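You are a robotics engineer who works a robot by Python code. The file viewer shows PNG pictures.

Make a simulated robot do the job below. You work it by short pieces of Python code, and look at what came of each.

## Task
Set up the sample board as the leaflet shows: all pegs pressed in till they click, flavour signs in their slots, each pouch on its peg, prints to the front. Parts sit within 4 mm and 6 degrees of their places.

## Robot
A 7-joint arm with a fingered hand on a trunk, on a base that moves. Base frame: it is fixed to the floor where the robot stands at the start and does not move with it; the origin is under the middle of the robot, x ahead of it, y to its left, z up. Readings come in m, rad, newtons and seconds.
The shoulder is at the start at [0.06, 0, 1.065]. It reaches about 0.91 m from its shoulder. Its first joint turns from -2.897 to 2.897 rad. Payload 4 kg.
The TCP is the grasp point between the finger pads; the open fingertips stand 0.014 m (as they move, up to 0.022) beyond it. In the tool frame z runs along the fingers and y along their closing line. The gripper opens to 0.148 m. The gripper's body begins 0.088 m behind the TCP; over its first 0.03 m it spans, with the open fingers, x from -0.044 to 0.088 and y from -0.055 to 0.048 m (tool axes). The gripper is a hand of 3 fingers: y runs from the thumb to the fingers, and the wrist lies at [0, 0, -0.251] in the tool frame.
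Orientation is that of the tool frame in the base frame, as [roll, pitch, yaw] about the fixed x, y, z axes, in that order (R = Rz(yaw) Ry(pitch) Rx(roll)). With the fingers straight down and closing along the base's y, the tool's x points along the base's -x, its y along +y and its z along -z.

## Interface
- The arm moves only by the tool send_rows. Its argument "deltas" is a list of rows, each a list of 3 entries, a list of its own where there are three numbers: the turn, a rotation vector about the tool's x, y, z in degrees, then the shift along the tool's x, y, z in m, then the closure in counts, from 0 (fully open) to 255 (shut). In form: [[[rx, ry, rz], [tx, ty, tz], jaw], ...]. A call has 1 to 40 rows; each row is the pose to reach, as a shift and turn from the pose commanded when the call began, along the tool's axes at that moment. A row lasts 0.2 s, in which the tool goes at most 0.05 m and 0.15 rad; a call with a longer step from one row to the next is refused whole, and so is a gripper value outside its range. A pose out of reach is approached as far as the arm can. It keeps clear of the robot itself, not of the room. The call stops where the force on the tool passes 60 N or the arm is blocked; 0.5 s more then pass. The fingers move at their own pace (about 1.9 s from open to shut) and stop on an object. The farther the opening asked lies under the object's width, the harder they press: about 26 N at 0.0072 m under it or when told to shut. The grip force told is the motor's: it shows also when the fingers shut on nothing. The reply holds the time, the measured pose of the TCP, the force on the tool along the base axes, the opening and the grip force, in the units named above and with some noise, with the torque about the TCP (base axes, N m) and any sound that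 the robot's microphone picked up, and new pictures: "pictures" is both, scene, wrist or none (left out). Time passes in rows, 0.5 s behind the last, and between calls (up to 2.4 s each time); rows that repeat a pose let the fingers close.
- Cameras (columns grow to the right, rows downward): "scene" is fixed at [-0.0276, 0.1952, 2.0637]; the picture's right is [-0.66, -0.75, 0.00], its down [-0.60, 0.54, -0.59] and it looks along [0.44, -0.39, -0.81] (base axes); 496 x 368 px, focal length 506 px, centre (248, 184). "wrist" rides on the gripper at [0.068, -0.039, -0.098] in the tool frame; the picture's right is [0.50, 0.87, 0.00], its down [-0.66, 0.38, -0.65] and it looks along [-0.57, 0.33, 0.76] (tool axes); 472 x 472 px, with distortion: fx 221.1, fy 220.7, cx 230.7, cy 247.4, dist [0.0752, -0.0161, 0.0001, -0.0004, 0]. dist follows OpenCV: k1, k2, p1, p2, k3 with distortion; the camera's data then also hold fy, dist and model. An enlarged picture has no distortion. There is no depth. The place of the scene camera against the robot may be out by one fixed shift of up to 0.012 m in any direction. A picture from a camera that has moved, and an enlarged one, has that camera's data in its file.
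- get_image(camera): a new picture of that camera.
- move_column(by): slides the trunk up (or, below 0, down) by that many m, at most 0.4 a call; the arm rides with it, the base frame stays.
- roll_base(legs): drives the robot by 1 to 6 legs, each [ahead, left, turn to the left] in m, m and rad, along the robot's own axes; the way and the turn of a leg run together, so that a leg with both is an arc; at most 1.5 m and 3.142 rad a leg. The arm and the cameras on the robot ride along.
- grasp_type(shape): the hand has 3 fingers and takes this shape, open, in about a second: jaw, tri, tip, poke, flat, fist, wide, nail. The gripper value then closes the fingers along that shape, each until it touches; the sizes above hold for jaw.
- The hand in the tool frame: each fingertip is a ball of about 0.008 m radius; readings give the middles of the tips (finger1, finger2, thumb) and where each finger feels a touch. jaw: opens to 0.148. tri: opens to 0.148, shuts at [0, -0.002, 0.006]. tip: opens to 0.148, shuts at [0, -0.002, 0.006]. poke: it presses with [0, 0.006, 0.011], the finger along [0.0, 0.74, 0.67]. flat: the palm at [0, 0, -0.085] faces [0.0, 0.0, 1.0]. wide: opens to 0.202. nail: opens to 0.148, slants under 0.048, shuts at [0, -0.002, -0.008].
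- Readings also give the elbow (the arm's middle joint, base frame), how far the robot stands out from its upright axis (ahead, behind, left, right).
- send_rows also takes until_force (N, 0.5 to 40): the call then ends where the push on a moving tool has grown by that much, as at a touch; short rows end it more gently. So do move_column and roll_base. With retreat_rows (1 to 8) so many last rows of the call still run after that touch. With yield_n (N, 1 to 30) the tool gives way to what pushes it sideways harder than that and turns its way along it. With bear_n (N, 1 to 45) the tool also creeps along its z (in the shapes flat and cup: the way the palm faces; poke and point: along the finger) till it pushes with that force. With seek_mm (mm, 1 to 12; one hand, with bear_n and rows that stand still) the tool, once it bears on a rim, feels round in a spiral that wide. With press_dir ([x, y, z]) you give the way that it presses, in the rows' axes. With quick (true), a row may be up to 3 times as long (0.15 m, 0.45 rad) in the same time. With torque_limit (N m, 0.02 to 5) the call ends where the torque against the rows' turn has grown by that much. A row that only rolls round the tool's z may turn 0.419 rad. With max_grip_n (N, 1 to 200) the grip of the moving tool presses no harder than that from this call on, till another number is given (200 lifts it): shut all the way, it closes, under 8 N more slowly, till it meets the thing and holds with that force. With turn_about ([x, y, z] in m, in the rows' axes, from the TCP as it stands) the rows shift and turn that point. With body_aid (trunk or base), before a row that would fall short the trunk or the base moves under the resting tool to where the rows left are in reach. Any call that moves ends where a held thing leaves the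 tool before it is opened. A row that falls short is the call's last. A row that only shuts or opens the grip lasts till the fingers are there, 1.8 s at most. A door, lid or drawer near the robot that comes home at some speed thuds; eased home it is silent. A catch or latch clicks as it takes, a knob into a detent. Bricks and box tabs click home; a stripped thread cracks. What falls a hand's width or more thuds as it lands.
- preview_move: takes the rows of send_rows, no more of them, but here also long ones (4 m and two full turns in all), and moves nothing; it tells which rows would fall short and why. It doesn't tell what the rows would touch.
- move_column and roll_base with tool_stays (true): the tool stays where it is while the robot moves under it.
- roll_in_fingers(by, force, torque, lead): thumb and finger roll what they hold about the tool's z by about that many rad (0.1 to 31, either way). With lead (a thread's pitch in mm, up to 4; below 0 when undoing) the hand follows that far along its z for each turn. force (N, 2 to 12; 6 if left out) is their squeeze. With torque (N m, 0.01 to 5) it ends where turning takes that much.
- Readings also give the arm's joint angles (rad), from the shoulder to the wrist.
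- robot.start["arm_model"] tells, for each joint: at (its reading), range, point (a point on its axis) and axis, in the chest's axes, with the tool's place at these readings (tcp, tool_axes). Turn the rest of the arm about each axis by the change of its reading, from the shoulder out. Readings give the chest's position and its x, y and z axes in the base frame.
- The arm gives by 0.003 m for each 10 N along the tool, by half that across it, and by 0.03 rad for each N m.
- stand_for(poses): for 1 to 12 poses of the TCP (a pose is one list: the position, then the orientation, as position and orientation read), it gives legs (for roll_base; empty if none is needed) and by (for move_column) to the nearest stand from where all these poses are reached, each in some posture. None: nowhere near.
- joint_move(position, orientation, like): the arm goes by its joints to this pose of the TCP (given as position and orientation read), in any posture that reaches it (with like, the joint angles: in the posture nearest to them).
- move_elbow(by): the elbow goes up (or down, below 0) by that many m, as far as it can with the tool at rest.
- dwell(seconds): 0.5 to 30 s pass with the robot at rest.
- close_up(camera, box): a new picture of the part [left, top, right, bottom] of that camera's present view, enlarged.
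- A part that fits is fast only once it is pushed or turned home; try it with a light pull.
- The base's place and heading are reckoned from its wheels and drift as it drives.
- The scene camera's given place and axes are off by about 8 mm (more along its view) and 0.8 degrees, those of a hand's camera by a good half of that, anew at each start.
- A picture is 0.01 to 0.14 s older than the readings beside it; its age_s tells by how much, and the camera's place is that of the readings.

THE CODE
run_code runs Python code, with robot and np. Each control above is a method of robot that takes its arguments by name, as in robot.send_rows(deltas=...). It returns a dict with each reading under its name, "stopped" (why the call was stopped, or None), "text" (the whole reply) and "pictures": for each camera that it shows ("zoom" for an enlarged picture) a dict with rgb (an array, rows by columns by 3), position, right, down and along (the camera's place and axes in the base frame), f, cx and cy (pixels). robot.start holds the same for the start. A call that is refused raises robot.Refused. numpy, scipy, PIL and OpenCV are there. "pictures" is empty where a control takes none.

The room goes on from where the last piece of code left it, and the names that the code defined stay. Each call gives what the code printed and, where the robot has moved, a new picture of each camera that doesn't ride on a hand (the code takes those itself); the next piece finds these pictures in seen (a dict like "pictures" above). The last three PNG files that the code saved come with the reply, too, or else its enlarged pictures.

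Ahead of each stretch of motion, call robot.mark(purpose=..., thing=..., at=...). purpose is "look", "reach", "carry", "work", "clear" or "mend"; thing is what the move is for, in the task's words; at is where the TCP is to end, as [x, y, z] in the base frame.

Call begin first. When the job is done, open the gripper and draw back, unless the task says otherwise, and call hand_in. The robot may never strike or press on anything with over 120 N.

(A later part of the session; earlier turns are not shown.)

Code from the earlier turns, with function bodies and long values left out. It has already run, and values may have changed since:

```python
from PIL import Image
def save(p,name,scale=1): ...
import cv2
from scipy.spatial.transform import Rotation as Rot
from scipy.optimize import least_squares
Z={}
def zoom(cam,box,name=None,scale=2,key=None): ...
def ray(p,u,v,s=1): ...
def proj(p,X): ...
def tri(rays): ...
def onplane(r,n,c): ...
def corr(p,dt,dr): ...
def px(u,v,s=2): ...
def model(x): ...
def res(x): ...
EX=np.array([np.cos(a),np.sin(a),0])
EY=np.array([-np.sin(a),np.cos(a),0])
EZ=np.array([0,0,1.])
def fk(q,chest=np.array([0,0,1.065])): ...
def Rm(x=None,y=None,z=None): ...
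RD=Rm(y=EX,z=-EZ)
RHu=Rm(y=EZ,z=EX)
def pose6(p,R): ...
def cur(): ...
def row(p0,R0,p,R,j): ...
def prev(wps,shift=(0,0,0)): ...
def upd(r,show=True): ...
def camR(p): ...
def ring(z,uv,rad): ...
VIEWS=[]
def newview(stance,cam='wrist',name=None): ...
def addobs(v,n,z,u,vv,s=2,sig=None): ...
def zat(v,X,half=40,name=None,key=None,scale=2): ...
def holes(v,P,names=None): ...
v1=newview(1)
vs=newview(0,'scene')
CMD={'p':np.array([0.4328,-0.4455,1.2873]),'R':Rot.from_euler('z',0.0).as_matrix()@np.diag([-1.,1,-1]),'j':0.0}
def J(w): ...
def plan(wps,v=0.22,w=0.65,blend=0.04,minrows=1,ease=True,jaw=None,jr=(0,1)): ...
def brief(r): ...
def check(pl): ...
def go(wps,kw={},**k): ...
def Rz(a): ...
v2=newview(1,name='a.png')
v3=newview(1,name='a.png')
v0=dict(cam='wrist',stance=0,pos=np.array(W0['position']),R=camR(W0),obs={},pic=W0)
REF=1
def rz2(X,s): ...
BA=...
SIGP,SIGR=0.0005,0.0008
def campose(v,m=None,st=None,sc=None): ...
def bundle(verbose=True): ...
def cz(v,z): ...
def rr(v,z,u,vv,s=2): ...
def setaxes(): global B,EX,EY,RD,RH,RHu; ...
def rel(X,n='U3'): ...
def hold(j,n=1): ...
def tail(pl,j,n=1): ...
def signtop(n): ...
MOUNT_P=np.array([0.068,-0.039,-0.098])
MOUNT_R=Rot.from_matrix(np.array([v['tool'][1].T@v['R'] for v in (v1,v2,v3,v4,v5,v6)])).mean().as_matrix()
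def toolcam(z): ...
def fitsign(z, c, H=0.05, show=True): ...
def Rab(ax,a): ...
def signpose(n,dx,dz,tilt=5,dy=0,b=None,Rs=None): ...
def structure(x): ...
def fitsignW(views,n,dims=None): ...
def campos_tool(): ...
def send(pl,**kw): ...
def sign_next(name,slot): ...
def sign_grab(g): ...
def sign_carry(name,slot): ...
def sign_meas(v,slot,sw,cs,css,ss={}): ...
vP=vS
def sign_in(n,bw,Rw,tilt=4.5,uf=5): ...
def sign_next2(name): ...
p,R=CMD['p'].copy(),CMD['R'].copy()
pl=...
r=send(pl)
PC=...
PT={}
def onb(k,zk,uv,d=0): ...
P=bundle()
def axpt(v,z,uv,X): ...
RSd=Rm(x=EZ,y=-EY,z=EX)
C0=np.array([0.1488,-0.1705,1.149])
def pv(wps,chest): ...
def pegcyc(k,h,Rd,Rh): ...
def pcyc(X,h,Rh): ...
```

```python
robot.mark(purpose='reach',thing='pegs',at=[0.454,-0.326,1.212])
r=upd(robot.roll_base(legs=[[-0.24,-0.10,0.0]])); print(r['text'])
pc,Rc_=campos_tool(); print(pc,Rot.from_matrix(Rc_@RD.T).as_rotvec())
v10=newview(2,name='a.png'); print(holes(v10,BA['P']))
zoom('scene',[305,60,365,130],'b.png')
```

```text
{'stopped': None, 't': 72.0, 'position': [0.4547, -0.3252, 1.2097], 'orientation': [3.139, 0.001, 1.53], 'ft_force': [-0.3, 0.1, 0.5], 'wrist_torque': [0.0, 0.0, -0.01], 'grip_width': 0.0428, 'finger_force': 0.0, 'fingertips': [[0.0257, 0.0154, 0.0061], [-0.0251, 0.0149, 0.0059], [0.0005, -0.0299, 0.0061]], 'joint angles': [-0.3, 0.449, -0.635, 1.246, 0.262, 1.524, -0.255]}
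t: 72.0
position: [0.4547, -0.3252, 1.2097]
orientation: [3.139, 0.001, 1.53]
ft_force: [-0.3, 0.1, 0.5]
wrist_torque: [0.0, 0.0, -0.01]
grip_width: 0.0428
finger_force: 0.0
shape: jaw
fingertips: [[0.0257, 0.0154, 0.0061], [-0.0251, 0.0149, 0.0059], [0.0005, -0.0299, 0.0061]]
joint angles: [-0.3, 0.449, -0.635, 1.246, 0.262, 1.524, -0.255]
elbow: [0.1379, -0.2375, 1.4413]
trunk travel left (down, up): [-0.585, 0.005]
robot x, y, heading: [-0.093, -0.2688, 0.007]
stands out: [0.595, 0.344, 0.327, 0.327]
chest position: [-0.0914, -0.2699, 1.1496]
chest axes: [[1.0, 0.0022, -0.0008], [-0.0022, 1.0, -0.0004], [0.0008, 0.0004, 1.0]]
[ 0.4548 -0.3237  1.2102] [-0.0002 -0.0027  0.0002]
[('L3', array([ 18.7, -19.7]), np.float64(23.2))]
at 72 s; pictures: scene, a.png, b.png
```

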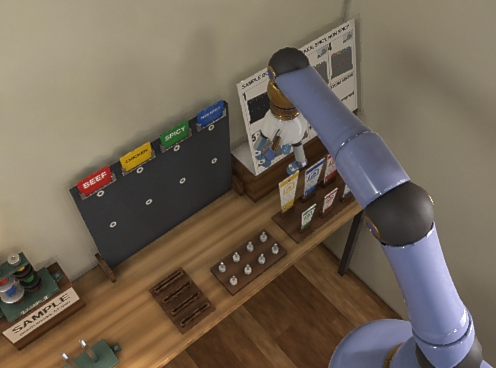

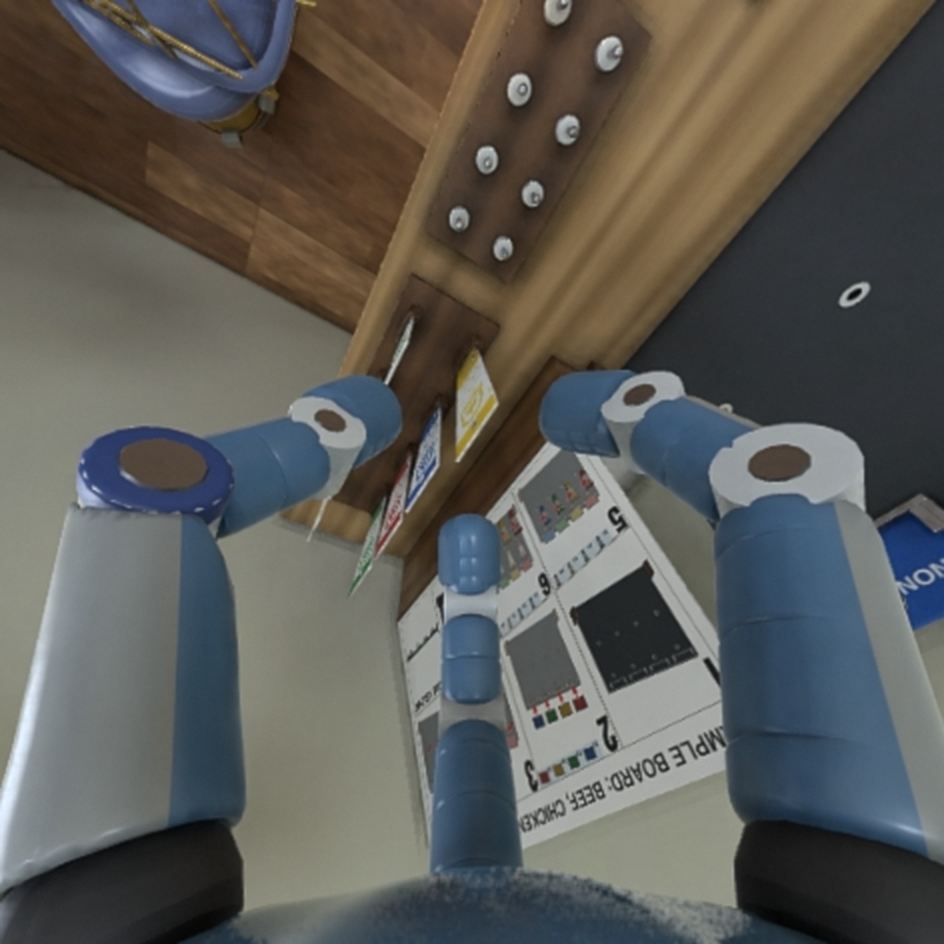

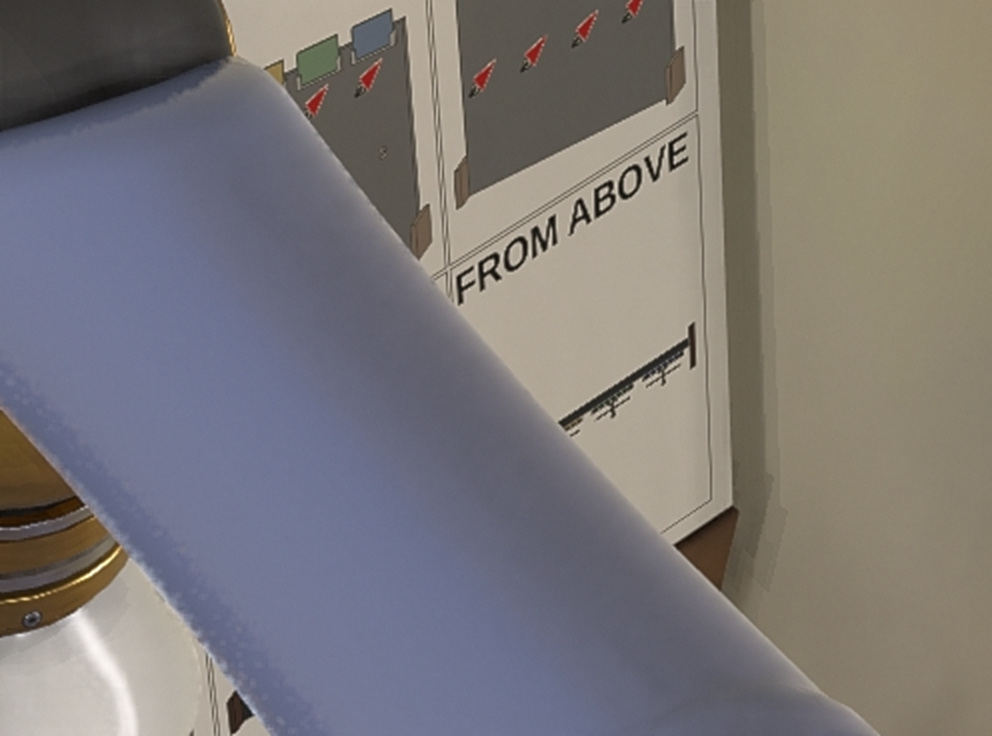

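```python
from scipy.ndimage import map_coordinates, gaussian_filter
CMD['p']=(cur()[0]+pc)/2; CMD['var']=np.eye(3)*0.6e-3**2; CMD['R']=Rz(-0.001)@CMD['R']
def gray(z): return gaussian_filter(np.asarray(z['rgb']).astype(float).mean(2),0.7)
def edges(G,U,N,rng,sign=-1):
    s=np.arange(-rng,rng+0.01,0.25); Q=U[:,None,:]+N[:,None,:]*s[None,:,None]
    I=map_coordinates(G,[Q[...,1]-0.5,Q[...,0]-0.5],order=1,mode='nearest'); D=np.gradient(I,axis=1)*4
    D=D*sign if sign else np.abs(D); k=np.clip(D.argmax(1),1,len(s)-2); i=np.arange(len(U))
    a,b,c=D[i,k-1],D[i,k],D[i,k+1]; off=s[k]+0.25*np.clip(0.5*(a-c)/(a-2*b+c-1e-9),-1,1)
    return off,b
def circ(C,ax,r,n=72):
    ax=ax/np.linalg.norm(ax); u=np.cross(ax,[0.3,0.5,0.8]); u/=np.linalg.norm(u); w=np.cross(ax,u); t=np.arange(n)*2*np.pi/n
    return C+r*(np.outer(np.cos(t),u)+np.outer(np.sin(t),w))
def hullpts(U,n=80):
    h=cv2.convexHull(U.astype(np.float32))[:,0,:].astype(float); h=np.r_[h,h[:1]]; L=np.r_[0,np.cumsum(np.linalg.norm(np.diff(h,axis=0),axis=1))]
    f=lambda t:np.c_[np.interp(t%L[-1],L,h[:,0]),np.interp(t%L[-1],L,h[:,1])]
    t=np.arange(n)*L[-1]/n; Q=f(t); T=f(t+1.5)-f(t-1.5); N=np.c_[T[:,1],-T[:,0]]; N/=np.linalg.norm(N,axis=1)[:,None]
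    N*=np.sign(((Q-Q.mean(0))*N).sum(1))[:,None]; return Q,N
def trayPeg(v,n,half=30,show=None):
    X=BA['P'][n]; u=proj(v['pic'],X-EZ*0.02)
    if not(15<u[0]<457 and 15<u[1]<457): return None
    z=zat(v,X-EZ*0.022,half); q=cz(v,z); G=gray(z)
    Q,N=hullpts(proj(q,np.r_[circ(X-EZ*0.0221,EZ,0.009),circ(X-EZ*0.0328,EZ,0.009)]))
    a,b=proj(q,X-EZ*0.022),proj(q,X+EZ*0.005); sc=z['f']/((X-q['position'])@q['along'])
    t=np.clip((Q-a)@(b-a)/((b-a)@(b-a)),0,1); keep=np.linalg.norm(Q-a-np.outer(t,b-a),axis=1)>0.006*sc; Q,N=Q[keep],N[keep]
    M=(G>(np.percentile(G,30)+np.max(gaussian_filter(G,3)))/2).astype(float)
    best=max(((map_coordinates(G,((Q+d-N*2)-.5).T[::-1],order=1)-map_coordinates(G,((Q+d+N*2)-.5).T[::-1],order=1)).clip(-30,40).sum(),tuple(d)) for d in np.mgrid[-36:37:2,-36:37:2].reshape(2,-1).T)
    d=np.array(best[1],float)
    for rng in (4,2.5):
        off,st=edges(G,Q+d,N,rng); s=least_squares(lambda x:(N@x[:2]+x[2]-off),np.zeros(3),loss='cauchy',f_scale=0.5); d+=s.x[:2]
    rms=np.median(np.abs(s.fun)); 
    if show:
        im=cv2.resize(np.asarray(z['rgb']).astype(np.uint8),None,fx=2,fy=2)
        for p in Q+d: cv2.circle(im,tuple((p*2).astype(int)),1,(255,0,0),-1)
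        Image.fromarray(im).save(show)
    if rms<0.6: addobs(v,n,z,*(proj(q,X)+d),s=1,sig=0.6)
    return n,np.round(d/sc*1000,1),round(rms,2),round(s.x[2]/sc*1000,2)
for i in range(8): print(trayPeg(v10,'peg%d'%i,show='a.png' if i==2 else None))
def reref(new):
    global REF
    s=BA['st'][new]; Ri=Rz(-s[2]); t=np.array([s[0],s[1],0]); f=lambda X:Ri@(X-t)
    x=BA['s']; x[0:3]=f(x[0:3]); x[3]-=s[2]; x[6:9]=f(x[6:9]); x[9]-=s[2]
    BA['free']={k:f(X) for k,X in BA['free'].items()}; BA['st'][REF]=np.zeros(3); BA['st']={k:np.r_[f(np.array([a[0],a[1],0]))[:2],a[2]-s[2]] for k,a in BA['st'].items() if k!=new}; REF=new
P=bundle(); reref(2); P=bundle(); setaxes()
```

```text
('peg0', array([ 1.5, -1.9]), np.float64(0.2), np.float64(0.04))
('peg1', array([ 1.4, -1.8]), np.float64(0.15), np.float64(0.03))
('peg2', array([ 1.4, -1.7]), np.float64(0.13), np.float64(0.01))
('peg3', array([ 1.4, -1.6]), np.float64(0.15), np.float64(0.02))
None
('peg5', array([ 1.4, -1.8]), np.float64(0.17), np.float64(0.03))
('peg6', array([ 1.4, -1.6]), np.float64(0.13), np.float64(0.02))
('peg7', array([ 1.3, -1.6]), np.float64(0.14), np.float64(-0.01))
cost 63.5 n 402
s [ 0.7244 -0.0095  1.1018 -0.0391  0.1081  0.135   0.5124 -0.1837  0.8304 -0.0388  0.05  ] 
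 sd [0.0007 0.0006 0.0029 0.0015 0.0001 0.0002 0.0006 0.0006 0.003  0.0019 0.0001]
m [-1.9764  1.3927  2.3585  4.6169  0.203   7.973 ] sd [0.7203 1.9373 2.1744 0.524  1.1122 1.1743]
st {0: array([-0.0001,  0.0016, -0.    ]), 2: array([ 0.    , -0.0009, -0.002 ])}
e [[ 1.9  0.5  0.7 -0.9 -0.8  0.2]
 [ 0.  -1.  -0.  -0.2  0.1 -0.2]
 [ 0.3 -0.4  0.  -0.3 -0.  -0.1]
 [ 0.1  0.2 -0.3  0.7 -0.   0.1]
 [-1.2 -0.1 -0.5  0.4  0.8  0.4]
 [ 0.  -0.   0.1  0.1 -0.  -0. ]]
[]
cost 63.3 n 402
s [ 0.7243 -0.0072  1.1018 -0.0369  0.1081  0.135   0.5127 -0.1818  0.8304 -0.0367  0.05  ] 
 sd [0.0012 0.001  0.0029 0.002  0.0001 0.0002 0.001  0.0008 0.003  0.0021 0.0001]
m [-1.984   1.3991  2.3734  4.6107  0.2145  7.9493] sd [0.7148 1.9364 2.175  0.5227 1.1065 1.1669]
st {0: array([-0.0002,  0.0024,  0.002 ]), 1: array([-0.0001,  0.0008,  0.0022])}
e [[ 1.9  0.5  0.7 -0.9 -0.8  0.2]
 [ 0.  -1.  -0.  -0.2  0.  -0.2]
 [ 0.3 -0.3  0.  -0.3 -0.  -0.1]
 [ 0.1  0.2 -0.3  0.7 -0.   0.1]
 [-1.2 -0.1 -0.5  0.4  0.8  0.4]
 [-0.  -0.   0.1  0.1  0.   0. ]]
[]
at 72 s; pictures: a.png
```

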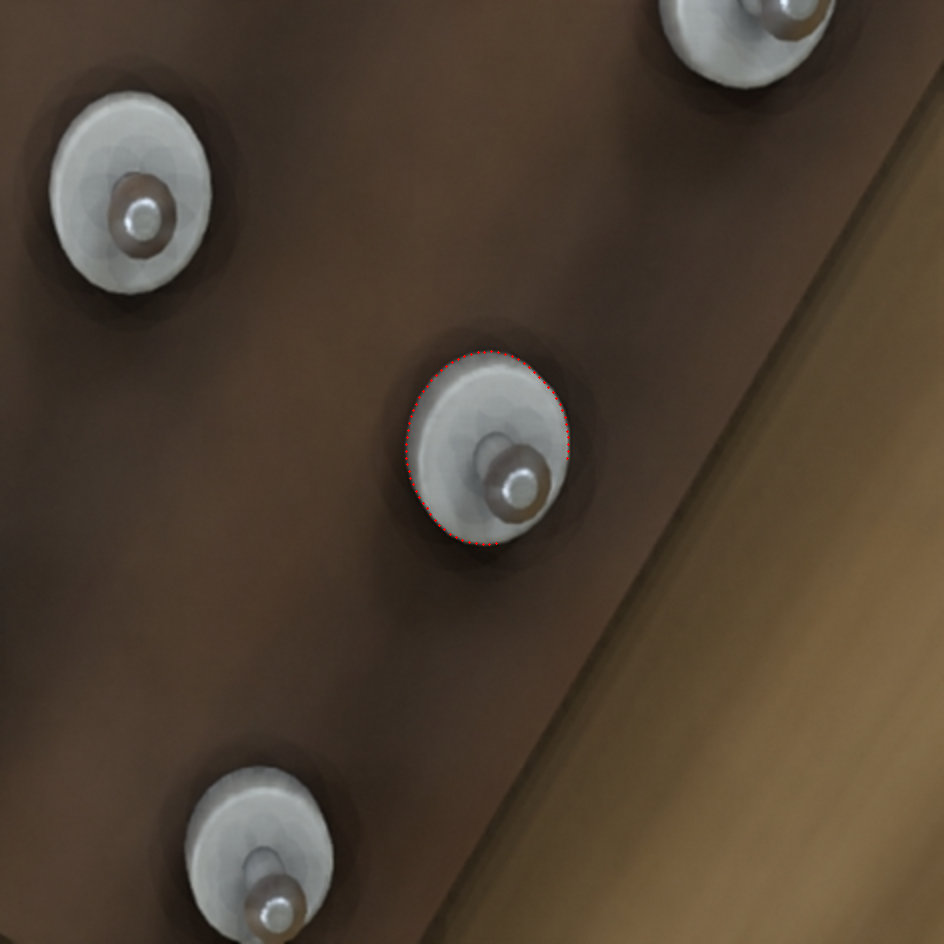

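```python
qt=toolcam(v10['pic']); e1=np.array([0.866,0.5,0]); n1=np.array([0.5,-0.866,0])
for nm,uv in [('open knuckle',(897,453)),('43 knuckle',(779,463)),('43 dist',(639,394)),('shut knuckle',(662,492)),('shut dist',(546,440))]:
    X=onplane(ray(qt,*uv,2),n1,0.011); print(nm,X@e1,X[2])
TRAY=-0.0328
def pegpre(n): return BA['P'][n]+EZ*(TRAY+0.014+0.034)
robot.mark(purpose='reach',thing='peg',at=list(map(float,BA['P']['peg7']+EZ*(TRAY+0.015))))
r=go([(pegpre('peg7'),RD)],jaw=J(0.038)); print(r['fingertips'])
v11=newview(2,name='a.png')
for i in range(8): print(trayPeg(v11,'peg%d'%i,show='b.png' if i==7 else None))
```

```text
open knuckle 0.06570645683556271 -0.05085607217750503
43 knuckle 0.05563382072043295 -0.045849870363813904
43 dist 0.04563619609463357 -0.015480530900233297
shut knuckle 0.04078427273732345 -0.04317849228684216
shut dist 0.02543948406270955 -0.01640123071584776
t74.6 p[ 0.4578 -0.3307  0.8454] dp[ 0.6 -0.8 -0.2] dR[ 2. -2. -6.] F[-0.2, -0.6, -0.5] T[-0.01, 0.01, -0.03] w0.0381 ff0.0 q[-0.16  0.9  -0.39  1.68  0.51  0.66 -0.46] {} 
[[0.0228, 0.0134, 0.0057], [-0.0242, 0.014, 0.0054], [-0.0003, -0.026, 0.0058]]
None
('peg1', array([0.9, 0.5]), np.float64(0.51), np.float64(-0.02))
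('peg2', array([1.1, 0.5]), np.float64(0.34), np.float64(0.02))
('peg3', array([1.2, 0.7]), np.float64(0.79), np.float64(-0.01))
None
None
('peg6', array([1.1, 0.5]), np.float64(0.34), np.float64(0.0))
('peg7', array([1.1, 0.5]), np.float64(0.31), np.float64(-0.0))
at 75 s; pictures: scene, a.png, b.png
```

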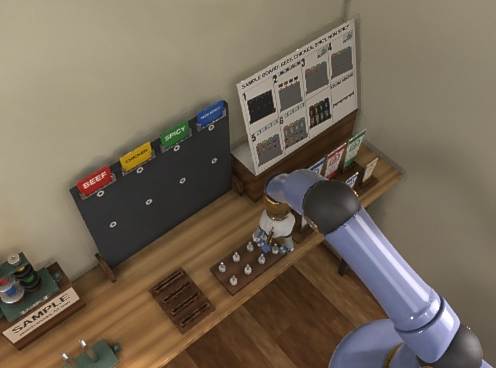

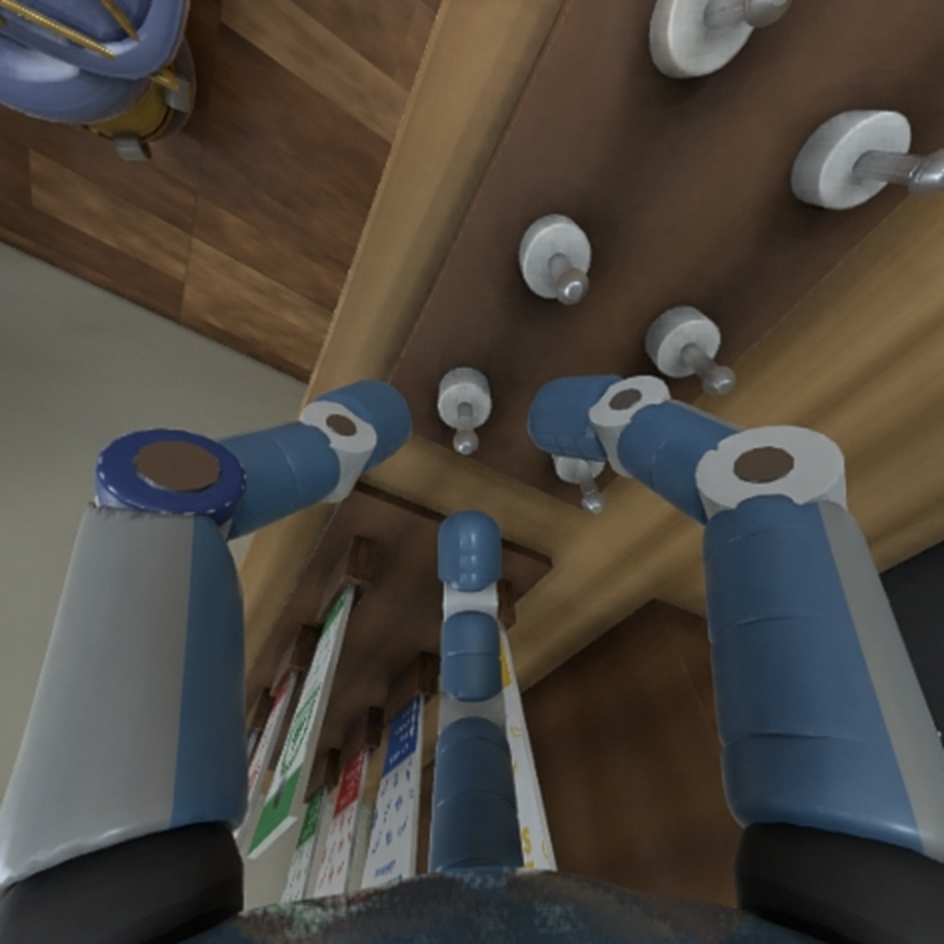

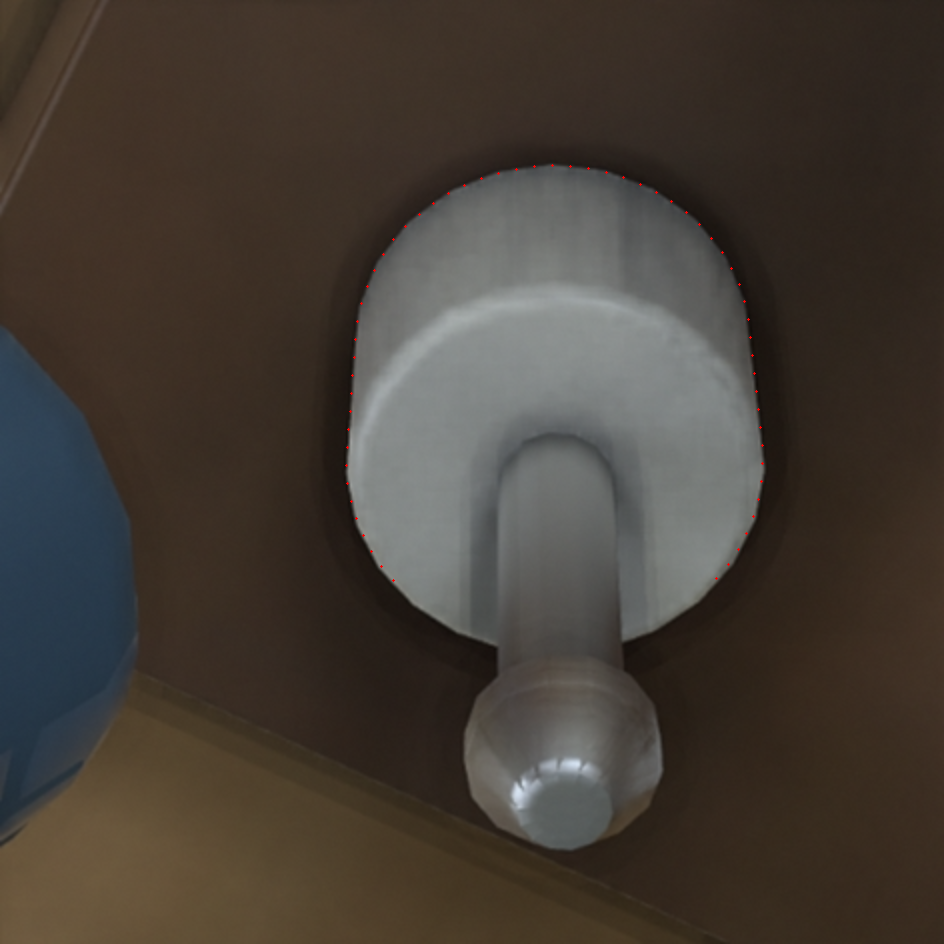

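```python
P=bundle(); setaxes()
g=P['peg7']+EZ*(TRAY+0.014); print(g)
pl=plan([(g+EZ*0.025,RD),(g-EZ*0.006,RD)],v=0.025,ease=False,blend=0.003); assert check(pl)
r=send(pl,until_force=2.5); print(r['fingertips'],CMD['p']-g)
v12=newview(2); z=zoom('wrist',[170,170,300,300],'a.png',key='w12')
```

```text
cost 64.4 n 416
s [ 0.7249 -0.0071  1.1019 -0.0368  0.1081  0.135   0.5134 -0.1817  0.8305 -0.0365  0.05  ] 
 sd [0.0012 0.0008 0.0029 0.002  0.0001 0.0002 0.0009 0.0007 0.0029 0.002  0.0001]
m [-2.0256  1.4393  2.3431  4.5287  0.3312  8.0042] sd [0.7109 1.9282 2.1736 0.5085 1.0925 1.1656]
st {0: array([0.0004, 0.0023, 0.0022]), 1: array([0.0005, 0.0008, 0.0023])}
e [[ 0.  -1.  -0.  -0.2  0.  -0.2]
 [ 0.3 -0.3  0.  -0.3  0.  -0.1]
 [ 0.1  0.2 -0.3  0.7  0.   0.1]
 [-1.2 -0.1 -0.5  0.4  0.9  0.4]
 [ 0.4  0.   0.1  0.1 -0.5  0.1]
 [-0.4 -0.  -0.1  0.   0.1 -0. ]]
[]
[ 0.4579 -0.3299  0.8117]
t76.9 p[ 0.458  -0.3293  0.8114] dp[0.1 0.6 5.7] dR[-1. -6. -5.] F[0.2, -0.4, 1.5] T[-0.04, 0.0, -0.02] w0.0388 ff0.0 q[-0.15  0.98 -0.37  1.66  0.56  0.61 -0.5 ] {'touch': [[0.0247, 0.0115, 0.0145], [-0.0236, 0.0114, 0.0149], None]} STOP: stopped in row 8: the force on the tool changed by as much as was asked; the commanded pose now lies on the row's line, as far along as the tool got
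[[0.0228, 0.0134, 0.0057], [-0.0242, 0.014, 0.0054], [-0.0003, -0.026, 0.0058]] [ 0.      0.     -0.0004]
at 77 s; pictures: scene, a.png
```

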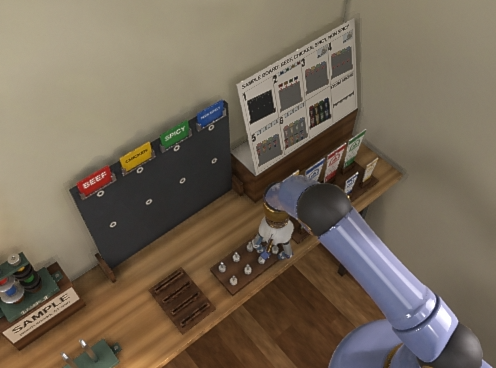

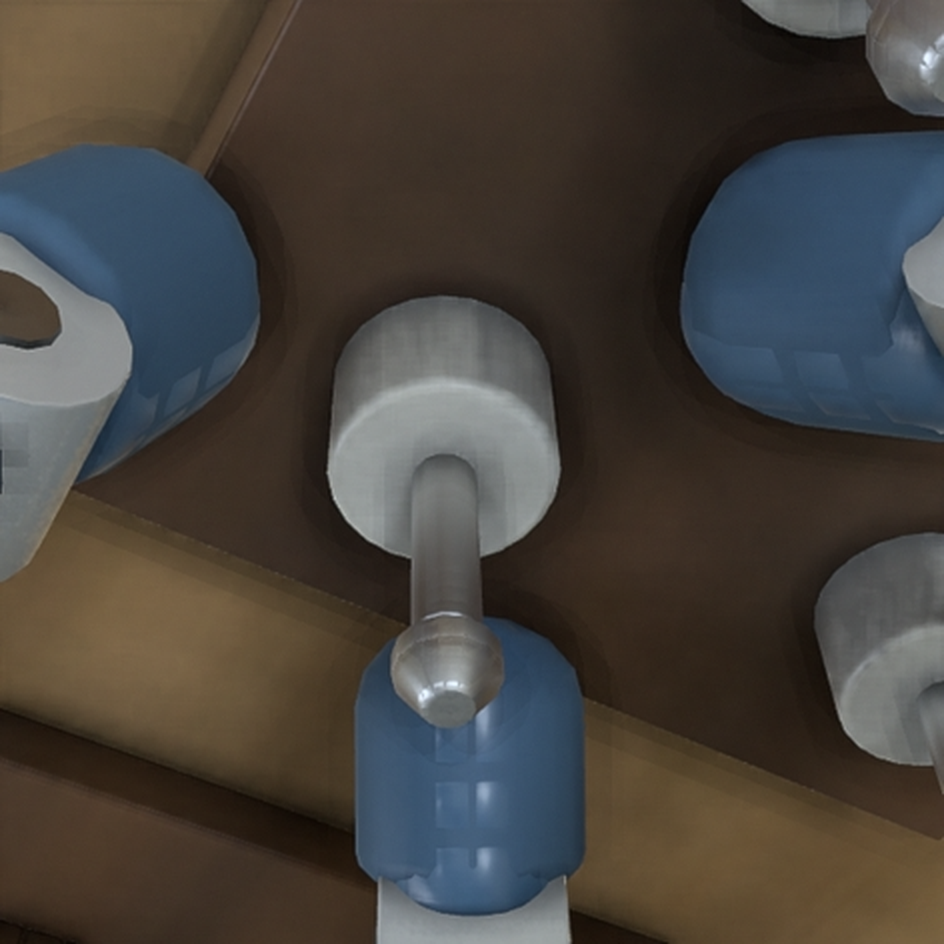

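```python
z=Z['w12']; qt=toolcam(z); r_=(0.0388+0.016)/2
print('axis',proj(qt,np.array([[0,0,0.003],[0,0,-0.019]]))*2,'f2',proj(qt,np.array([[-0.866*r_,0.5*r_,0.006],[-0.866*(r_+.016),0.5*(r_+.016),-0.016]]))*2)
print('pred peg',proj(cz(v12,z),P['peg7']-EZ*0.022)*2,proj(cz(v12,z),P['peg7'])*2, campos_tool()[0],cur()[0])
print(trayPeg(v12,'peg7'))
z=zoom('wrist',[170,240,300,450],'a.png',key='w12b'); print({k:z[k] for k in('f','cx','cy')})
z=zoom('wrist',[130,170,340,250],'b.png',key='w12c'); print({k:z[k] for k in('f','cx','cy')})
```

```text
axis [[463.4028 462.3915]
 [468.6693 659.7614]] f2 [[462.1183 685.0802]
 [465.7155 997.4556]]
pred peg [445.2662 473.089 ] [449.4666 671.8457] [ 0.4588 -0.3285  0.8112] [ 0.458  -0.3293  0.8114]
('peg7', array([-0.1, -0.2]), np.float64(0.39), np.float64(0.03))
{'f': 519.1, 'cx': 225.9, 'cy': 17.4}
{'f': 504.6, 'cx': 226.4, 'cy': 320.7}
at 77 s; pictures: a.png, b.png
```

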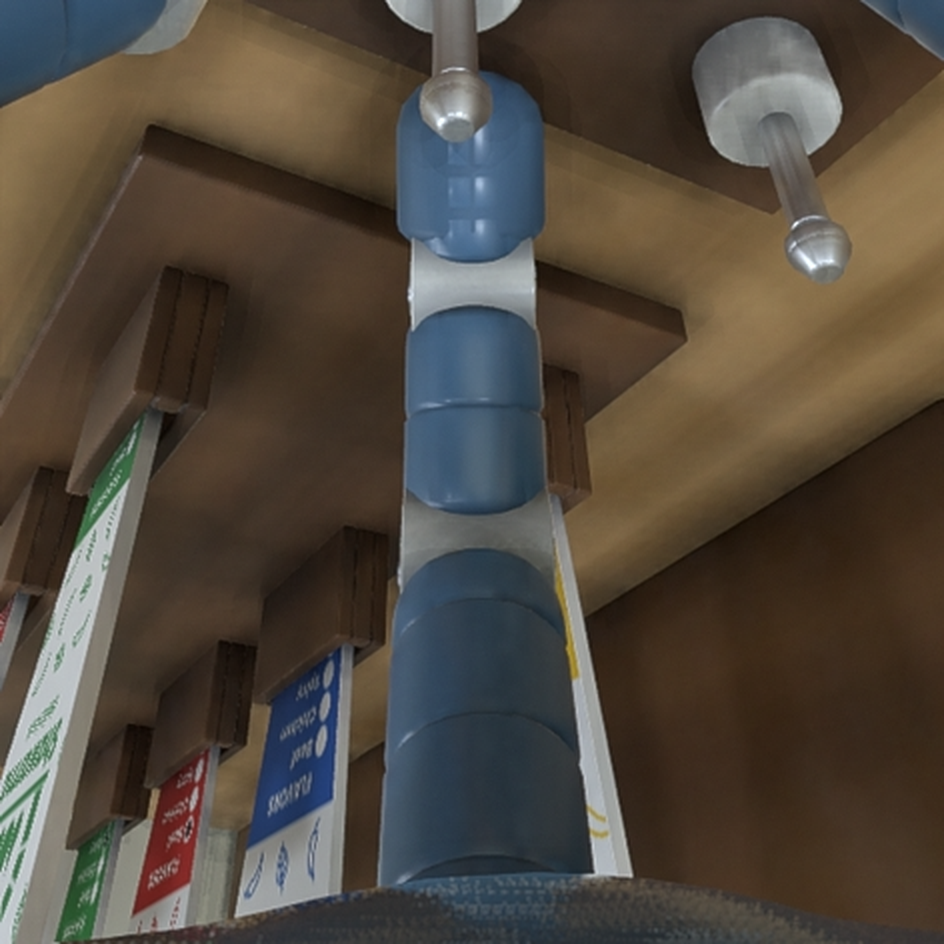

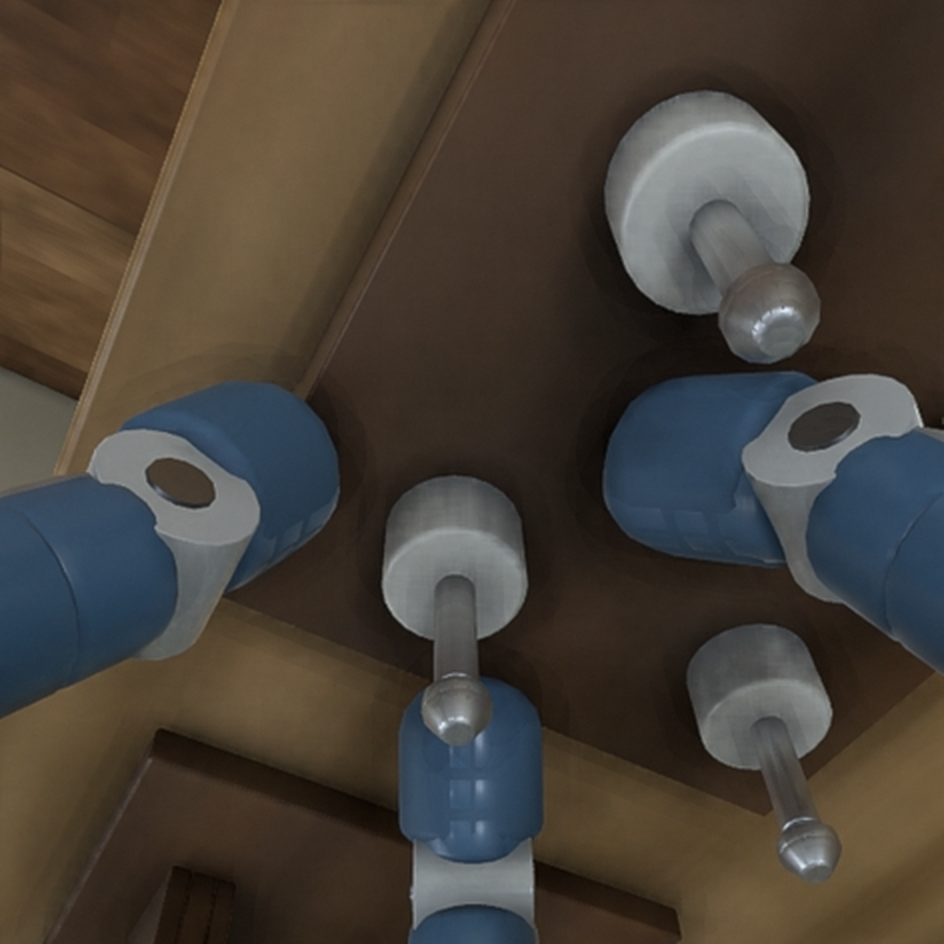

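```python
F2=[(0.034,-0.003,470.5),(0.049,-0.03,474.5),(0.04,-0.085,486.5)]
def extra(P,m):
    R=MOUNT_R@Rot.from_rotvec(m[3:]).as_matrix(); p=MOUNT_P+MOUNT_R@m[:3]; o=[]
    for r_,z_,u in F2:
        d=(np.array([-0.866*r_,0.5*r_,z_])-p)@R; o.append((d[0]/d[2]-(u/2-225.9)/519.1)*d[2]/0.0003)
    o.append((P['peg7'][2]-0.0328-0.7967)/0.0008); return np.array(o)
import inspect
def bundle(verbose=True):
    V=[v for v in VIEWS if v['obs']]; sts=sorted({v['stance'] for v in V if v['cam']=='wrist' and v['stance']!=REF})
    cnt={}
    for v in V:
        for n in v['obs']: cnt[n]=cnt.get(n,0)+1
    fr=[n for n in BA['free'] if cnt.get(n,0)>=2]
    x0=np.r_[BA['s'],BA['m'],BA['sc'],np.concatenate([BA['st'].get(s,np.zeros(3)) for s in sts]),np.concatenate([BA['free'][n] for n in fr]),np.concatenate([v.get('e',np.zeros(6)) for v in V])]
    def unpack(x):
        i=23; st={s:x[i+3*k:i+3*k+3] for k,s in enumerate(sts)}; i+=3*len(sts)
        P=structure(x[:11]); P.update({n:x[i+3*k:i+3*k+3] for k,n in enumerate(fr)}); i+=3*len(fr)
        return P,x[11:17],x[17:23],st,x[i:].reshape(-1,6)
    def f(x,det=False):
        P,m,sc,st,e=unpack(x); out=[];D=[]
        for v,ee in zip(V,e):
            p,R=campose(v,m,st,sc); p=p+ee[:3]; R=Rot.from_rotvec(ee[3:]).as_matrix()@R
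            ns=[n for n in v['obs'] if n in P]
            if not ns: D.append({}); continue
            d=(np.array([P[n] for n in ns])-p)@R; o=np.array([v['obs'][n] for n in ns])
            sg=np.hypot(o[:,2],np.array([0.0003 if n[:3]=='peg' else 0.00005 for n in ns])/d[:,2])
            rr=(d[:,:2]/d[:,2:]-o[:,:2])/sg[:,None]; out.append(rr.ravel()); D.append({n:np.round(a,1) for n,a in zip(ns,rr) if np.abs(a).max()>3})
        if det: return D
        out+= [extra(P,m),m[:3]/0.003,m[3:]/0.006,sc[:3]/0.01,sc[3:]/0.01,(e[:,:3]/SIGP).ravel(),(e[:,3:]/SIGR).ravel()]+[st[s]/np.array([0.006,0.006,0.008]) for s in sts]
        return np.concatenate(out)
    s=least_squares(f,x0,x_scale=1e-3,loss='soft_l1',f_scale=3,ftol=1e-5); P,m,sc,st,e=unpack(s.x)
    BA.update(s=s.x[:11].copy(),m=m.copy(),sc=sc.copy(),st={k:a.copy() for k,a in st.items()}); BA['free'].update({n:P[n].copy() for n in fr}); BA['P']=P
    for v,ee in zip(V,e): v['e']=ee.copy()
    if verbose:
        sd=np.sqrt(np.diag(np.linalg.inv(s.jac.T@s.jac)))
        print('cost',round(s.cost,1),'n',len(s.fun)); print('s',BA['s'],'\n sd',sd[:11]); print('m',m*1000,'sd',sd[11:17]*1000); print('e',np.round(e[-3:]*1000,1)); print([d for d in f(s.x,True) if d],extra(P,m))
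    return P
P=bundle(); setaxes()
def intool(v,X):
    q=cz(v,v['pic']); t=toolcam(v['pic']); d=(X-q['position'])@camR(q); return t['position']+camR(t)@d
o=intool(v12,P['peg7']+EZ*TRAY); print(o)
g=CMD['p']+CMD['R']@np.array([o[0],o[1],0])+EZ*0.001; print(g,P['peg7'])
r=send([(g,RD,J(0.034)),(g,RD,255)],max_grip_n=26); print(r['fingertips'])
z=zoom('wrist',[170,170,300,300],'a.png',key='w13')
```

```text
cost 65.1 n 428
s [ 0.7242 -0.0071  1.101  -0.0362  0.1081  0.135   0.5128 -0.1818  0.8295 -0.0359  0.05  ] 
 sd [0.0008 0.0008 0.0008 0.0018 0.0001 0.0002 0.0006 0.0006 0.0008 0.0019 0.0001]
m [-2.5465  0.8285  2.9846  4.5943  0.7811  7.5365] sd [0.2505 0.6228 0.7473 0.5008 0.9077 1.0226]
e [[ 0.3  0.   0.1  0.1 -0.4  0.1]
 [-0.5 -0.  -0.2  0.   0.2 -0. ]
 [ 0.1 -0.   0.1 -0.  -0.   0. ]]
[] [-0.3189 -0.5658  0.5044  0.04  ]
[-0.0015 -0.0014  0.0145]
[ 0.4564 -0.3314  0.8123] [ 0.4574 -0.33    0.8295]
t78.6 p[ 0.4569 -0.3302  0.8129] dp[0.5 1.2 0.6] dR[-1. -4. -6.] F[-0.1, 0.0, 2.7] T[-0.02, 0.05, 0.01] w0.0244 ff26.1 q[-0.14  0.97 -0.38  1.66  0.56  0.61 -0.5 ] {'touch': [[0.0066, 0.0036, 0.0026], [-0.0071, 0.0035, 0.004], [0.0001, -0.0103, 0.0045]]} 
[[0.0111, 0.0054, 0.0023], [-0.0112, 0.0063, 0.0023], [-0.0001, -0.0151, 0.0033]]
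at 79 s; pictures: scene, a.png
```

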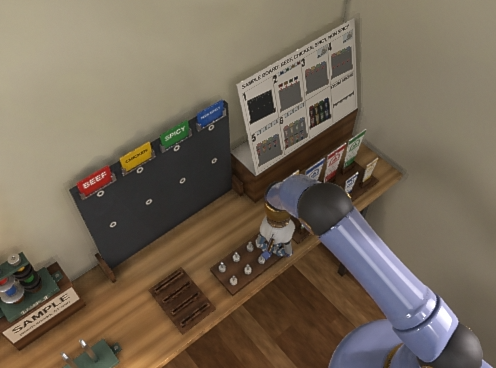

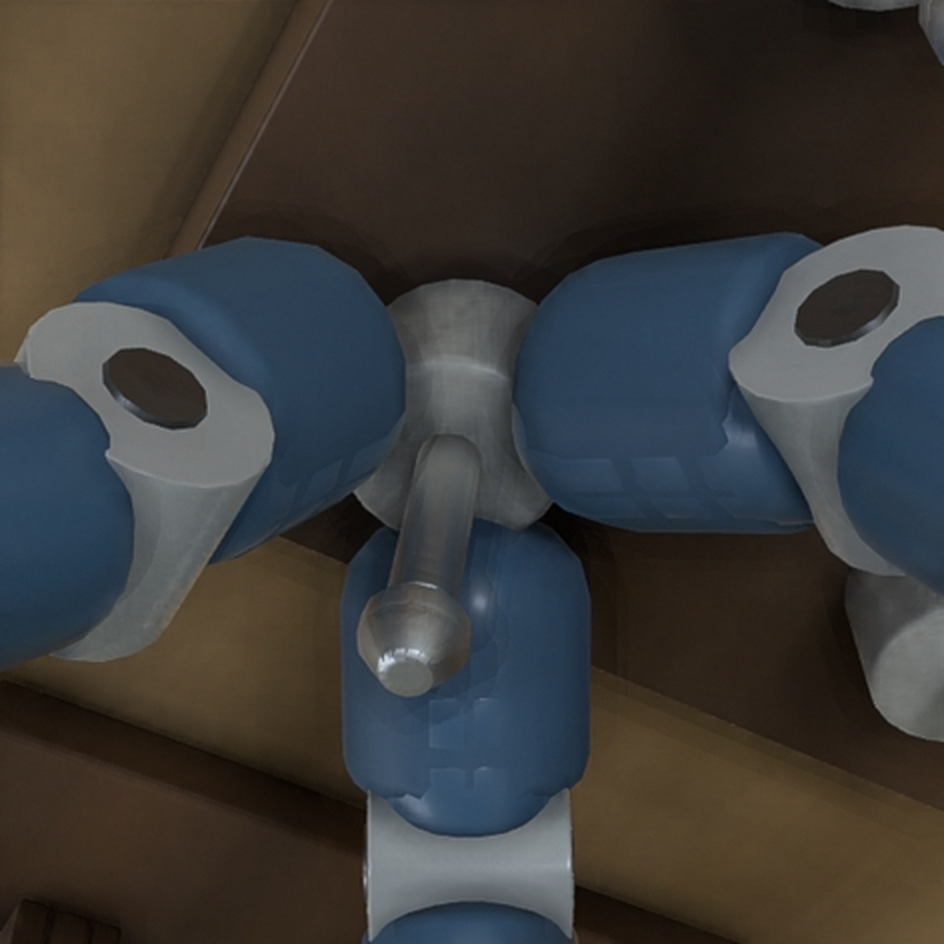

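```python
g2=np.array([0.4568,-0.3307,0.8110])
robot.mark(purpose='mend',thing='peg',at=list(map(float,g2)))
r=send([(CMD['p'].copy(),RD,J(0.034)),(g2,RD,J(0.034))]); print(r['fingertips'])
v13=newview(2); print(trayPeg(v13,'peg7')); z=zoom('wrist',[170,170,300,300],'b.png',key='w13')
r=send([(CMD['p'].copy(),RD,255)]*2,max_grip_n=11); print(r['fingertips'])
z=zoom('wrist',[170,170,300,300],'a.png',key='w14')
```

```text
t80.2 p[ 0.4566 -0.3299  0.8099] dp[-0.2  0.8 -1.1] dR[-1. -6. -6.] F[0.5, 0.5, -0.8] T[-0.01, 0.0, -0.04] w0.0335 ff0.0 q[-0.14  0.98 -0.37  1.66  0.56  0.6  -0.5 ] {'touch': [[0.021, 0.0082, 0.0148], None, None]} 
[[0.0197, 0.0122, 0.0055], [-0.0208, 0.0119, 0.005], [-0.0006, -0.0234, 0.0061]]
('peg7', array([-0.4, -0. ]), np.float64(0.36), np.float64(0.09))
t81.3 p[ 0.4569 -0.331   0.8123] dp[ 0.1 -0.5  1.5] dR[-1. -6. -6.] F[1.5, 1.1, 2.1] T[0.03, -0.05, 0.0] w0.0218 ff3.9 q[-0.14  0.98 -0.37  1.66  0.56  0.61 -0.5 ] {'mean force': [-0.6, 0.15, 1.45], 'touch': [[0.011, 0.0046, 0.0121], [-0.0083, 0.0034, 0.0063], None]} 
[[0.0134, 0.0068, 0.0062], [-0.0126, 0.007, 0.0058], [-0.0005, -0.024, 0.0047]]
at 82 s; pictures: scene, b.png, a.png
```

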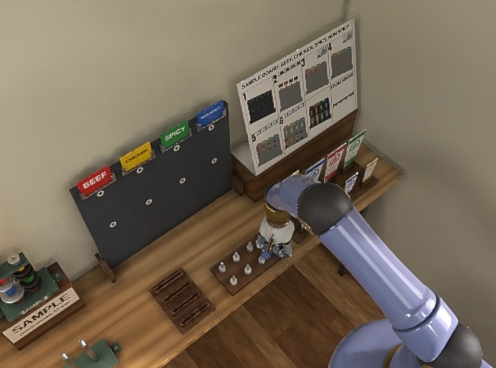

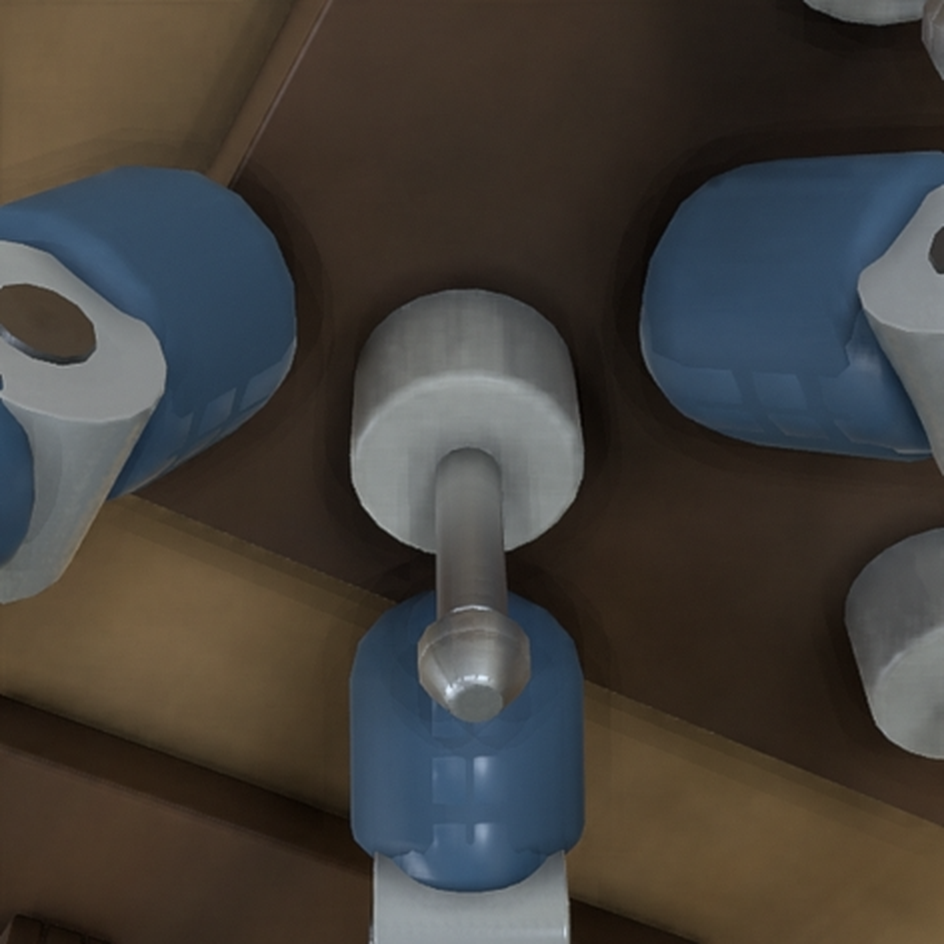

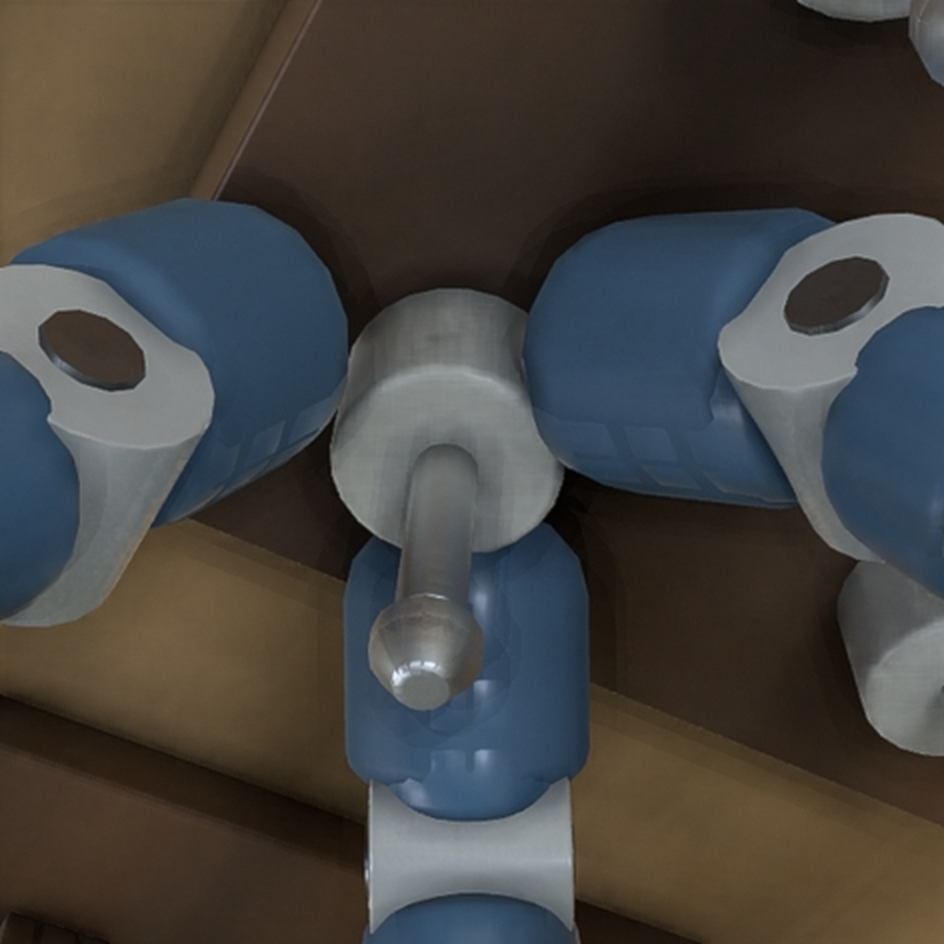

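```python
r=upd(robot.dwell(seconds=0.5),False); brief(r); print(r['fingertips'])
z=zoom('wrist',[170,170,300,300],'a.png',key='w14')
```

```text
t82.2 p[ 0.4576 -0.3303  0.81  ] dp[ 0.7  0.3 -0.9] dR[-0. -6. -5.] F[1.7, 0.7, 0.5] T[0.04, -0.05, 0.0] w0.0218 ff11.1 q[-0.14  0.98 -0.37  1.66  0.56  0.6  -0.5 ] {'mean force': [2.56, 0.18, 0.15], 'touch': [[0.0072, 0.0025, 0.0046], [-0.0075, 0.0026, 0.0045], [-0.0001, -0.0113, 0.0035]]} 
[[0.0109, 0.0059, 0.0049], [-0.0115, 0.0054, 0.0041], [-0.0002, -0.0171, 0.0046]]
at 82 s; pictures: scene, a.png
```

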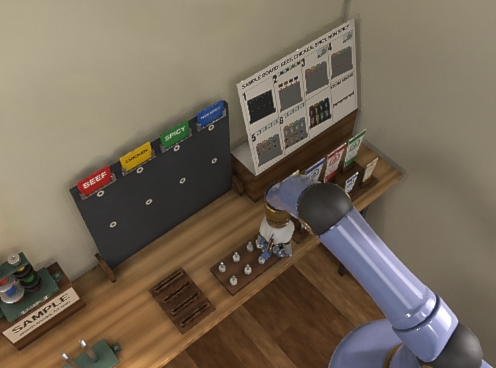

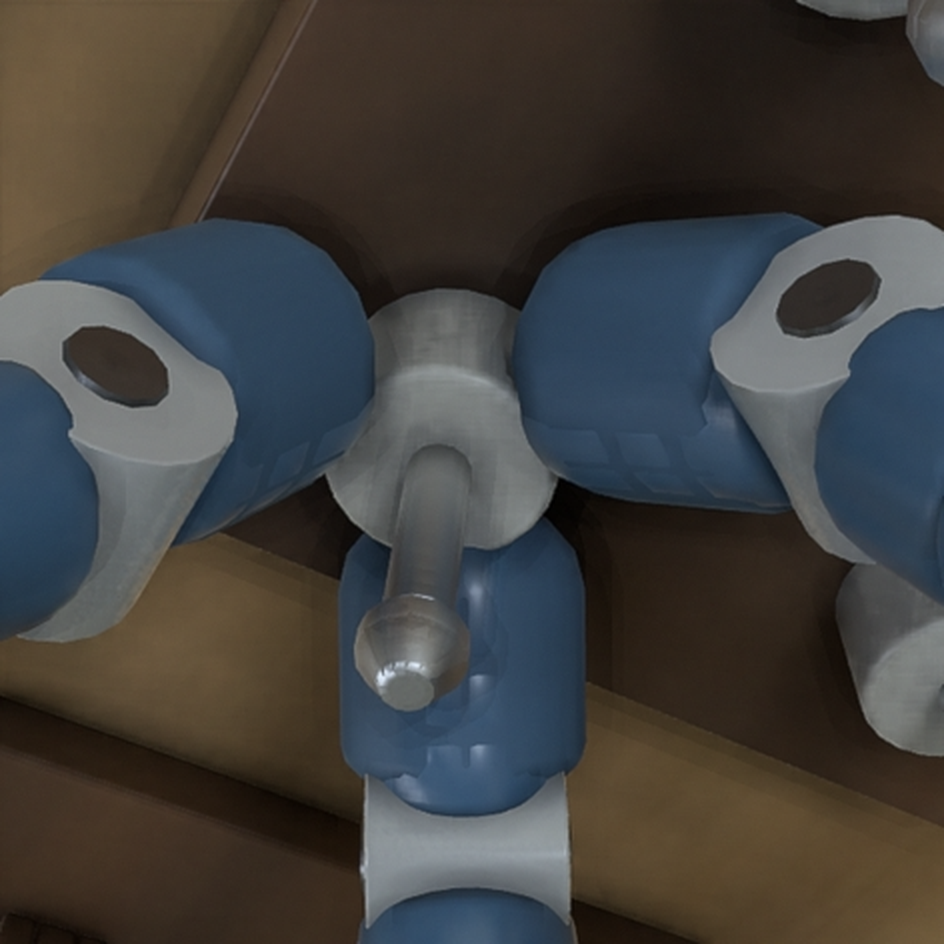

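```python
robot.mark(purpose='carry',thing='peg',at=list(map(float,P['U4']-EX*0.015)))
p=CMD['p']+EX*0.0027
pl=[(p,RD,255),(p,RD,255)]+[(p+EZ*d,RD,255) for d in (0.003,0.009,0.017,0.027,0.04)]
r=send(pl); print(r['fingertips'])
v14=newview(2); z=zoom('wrist',[170,160,300,290],'a.png',key='w14')
u=proj(vs['pic'],CMD['p']); zoom('scene',[u[0]-35,u[1]-30,u[0]+35,u[1]+35],'b.png')
```

```text
t84.1 p[ 0.4581 -0.3321  0.8511] dp[-1.5 -1.4  0.2] dR[ 1. -7. -4.] F[0.0, 0.0, -0.1] T[0.0, 0.01, 0.0] w0.0214 ff11.5 q[-0.17  0.89 -0.41  1.68  0.52  0.67 -0.47] {'touch': [[0.0076, 0.0018, 0.0047], [-0.0072, 0.0025, 0.0052], [-0.0012, -0.0128, 0.0032]]} 
[[0.011, 0.0049, 0.0045], [-0.0113, 0.0051, 0.0054], [-0.0005, -0.0176, 0.0041]]
at 84 s; pictures: scene, a.png, b.png
```

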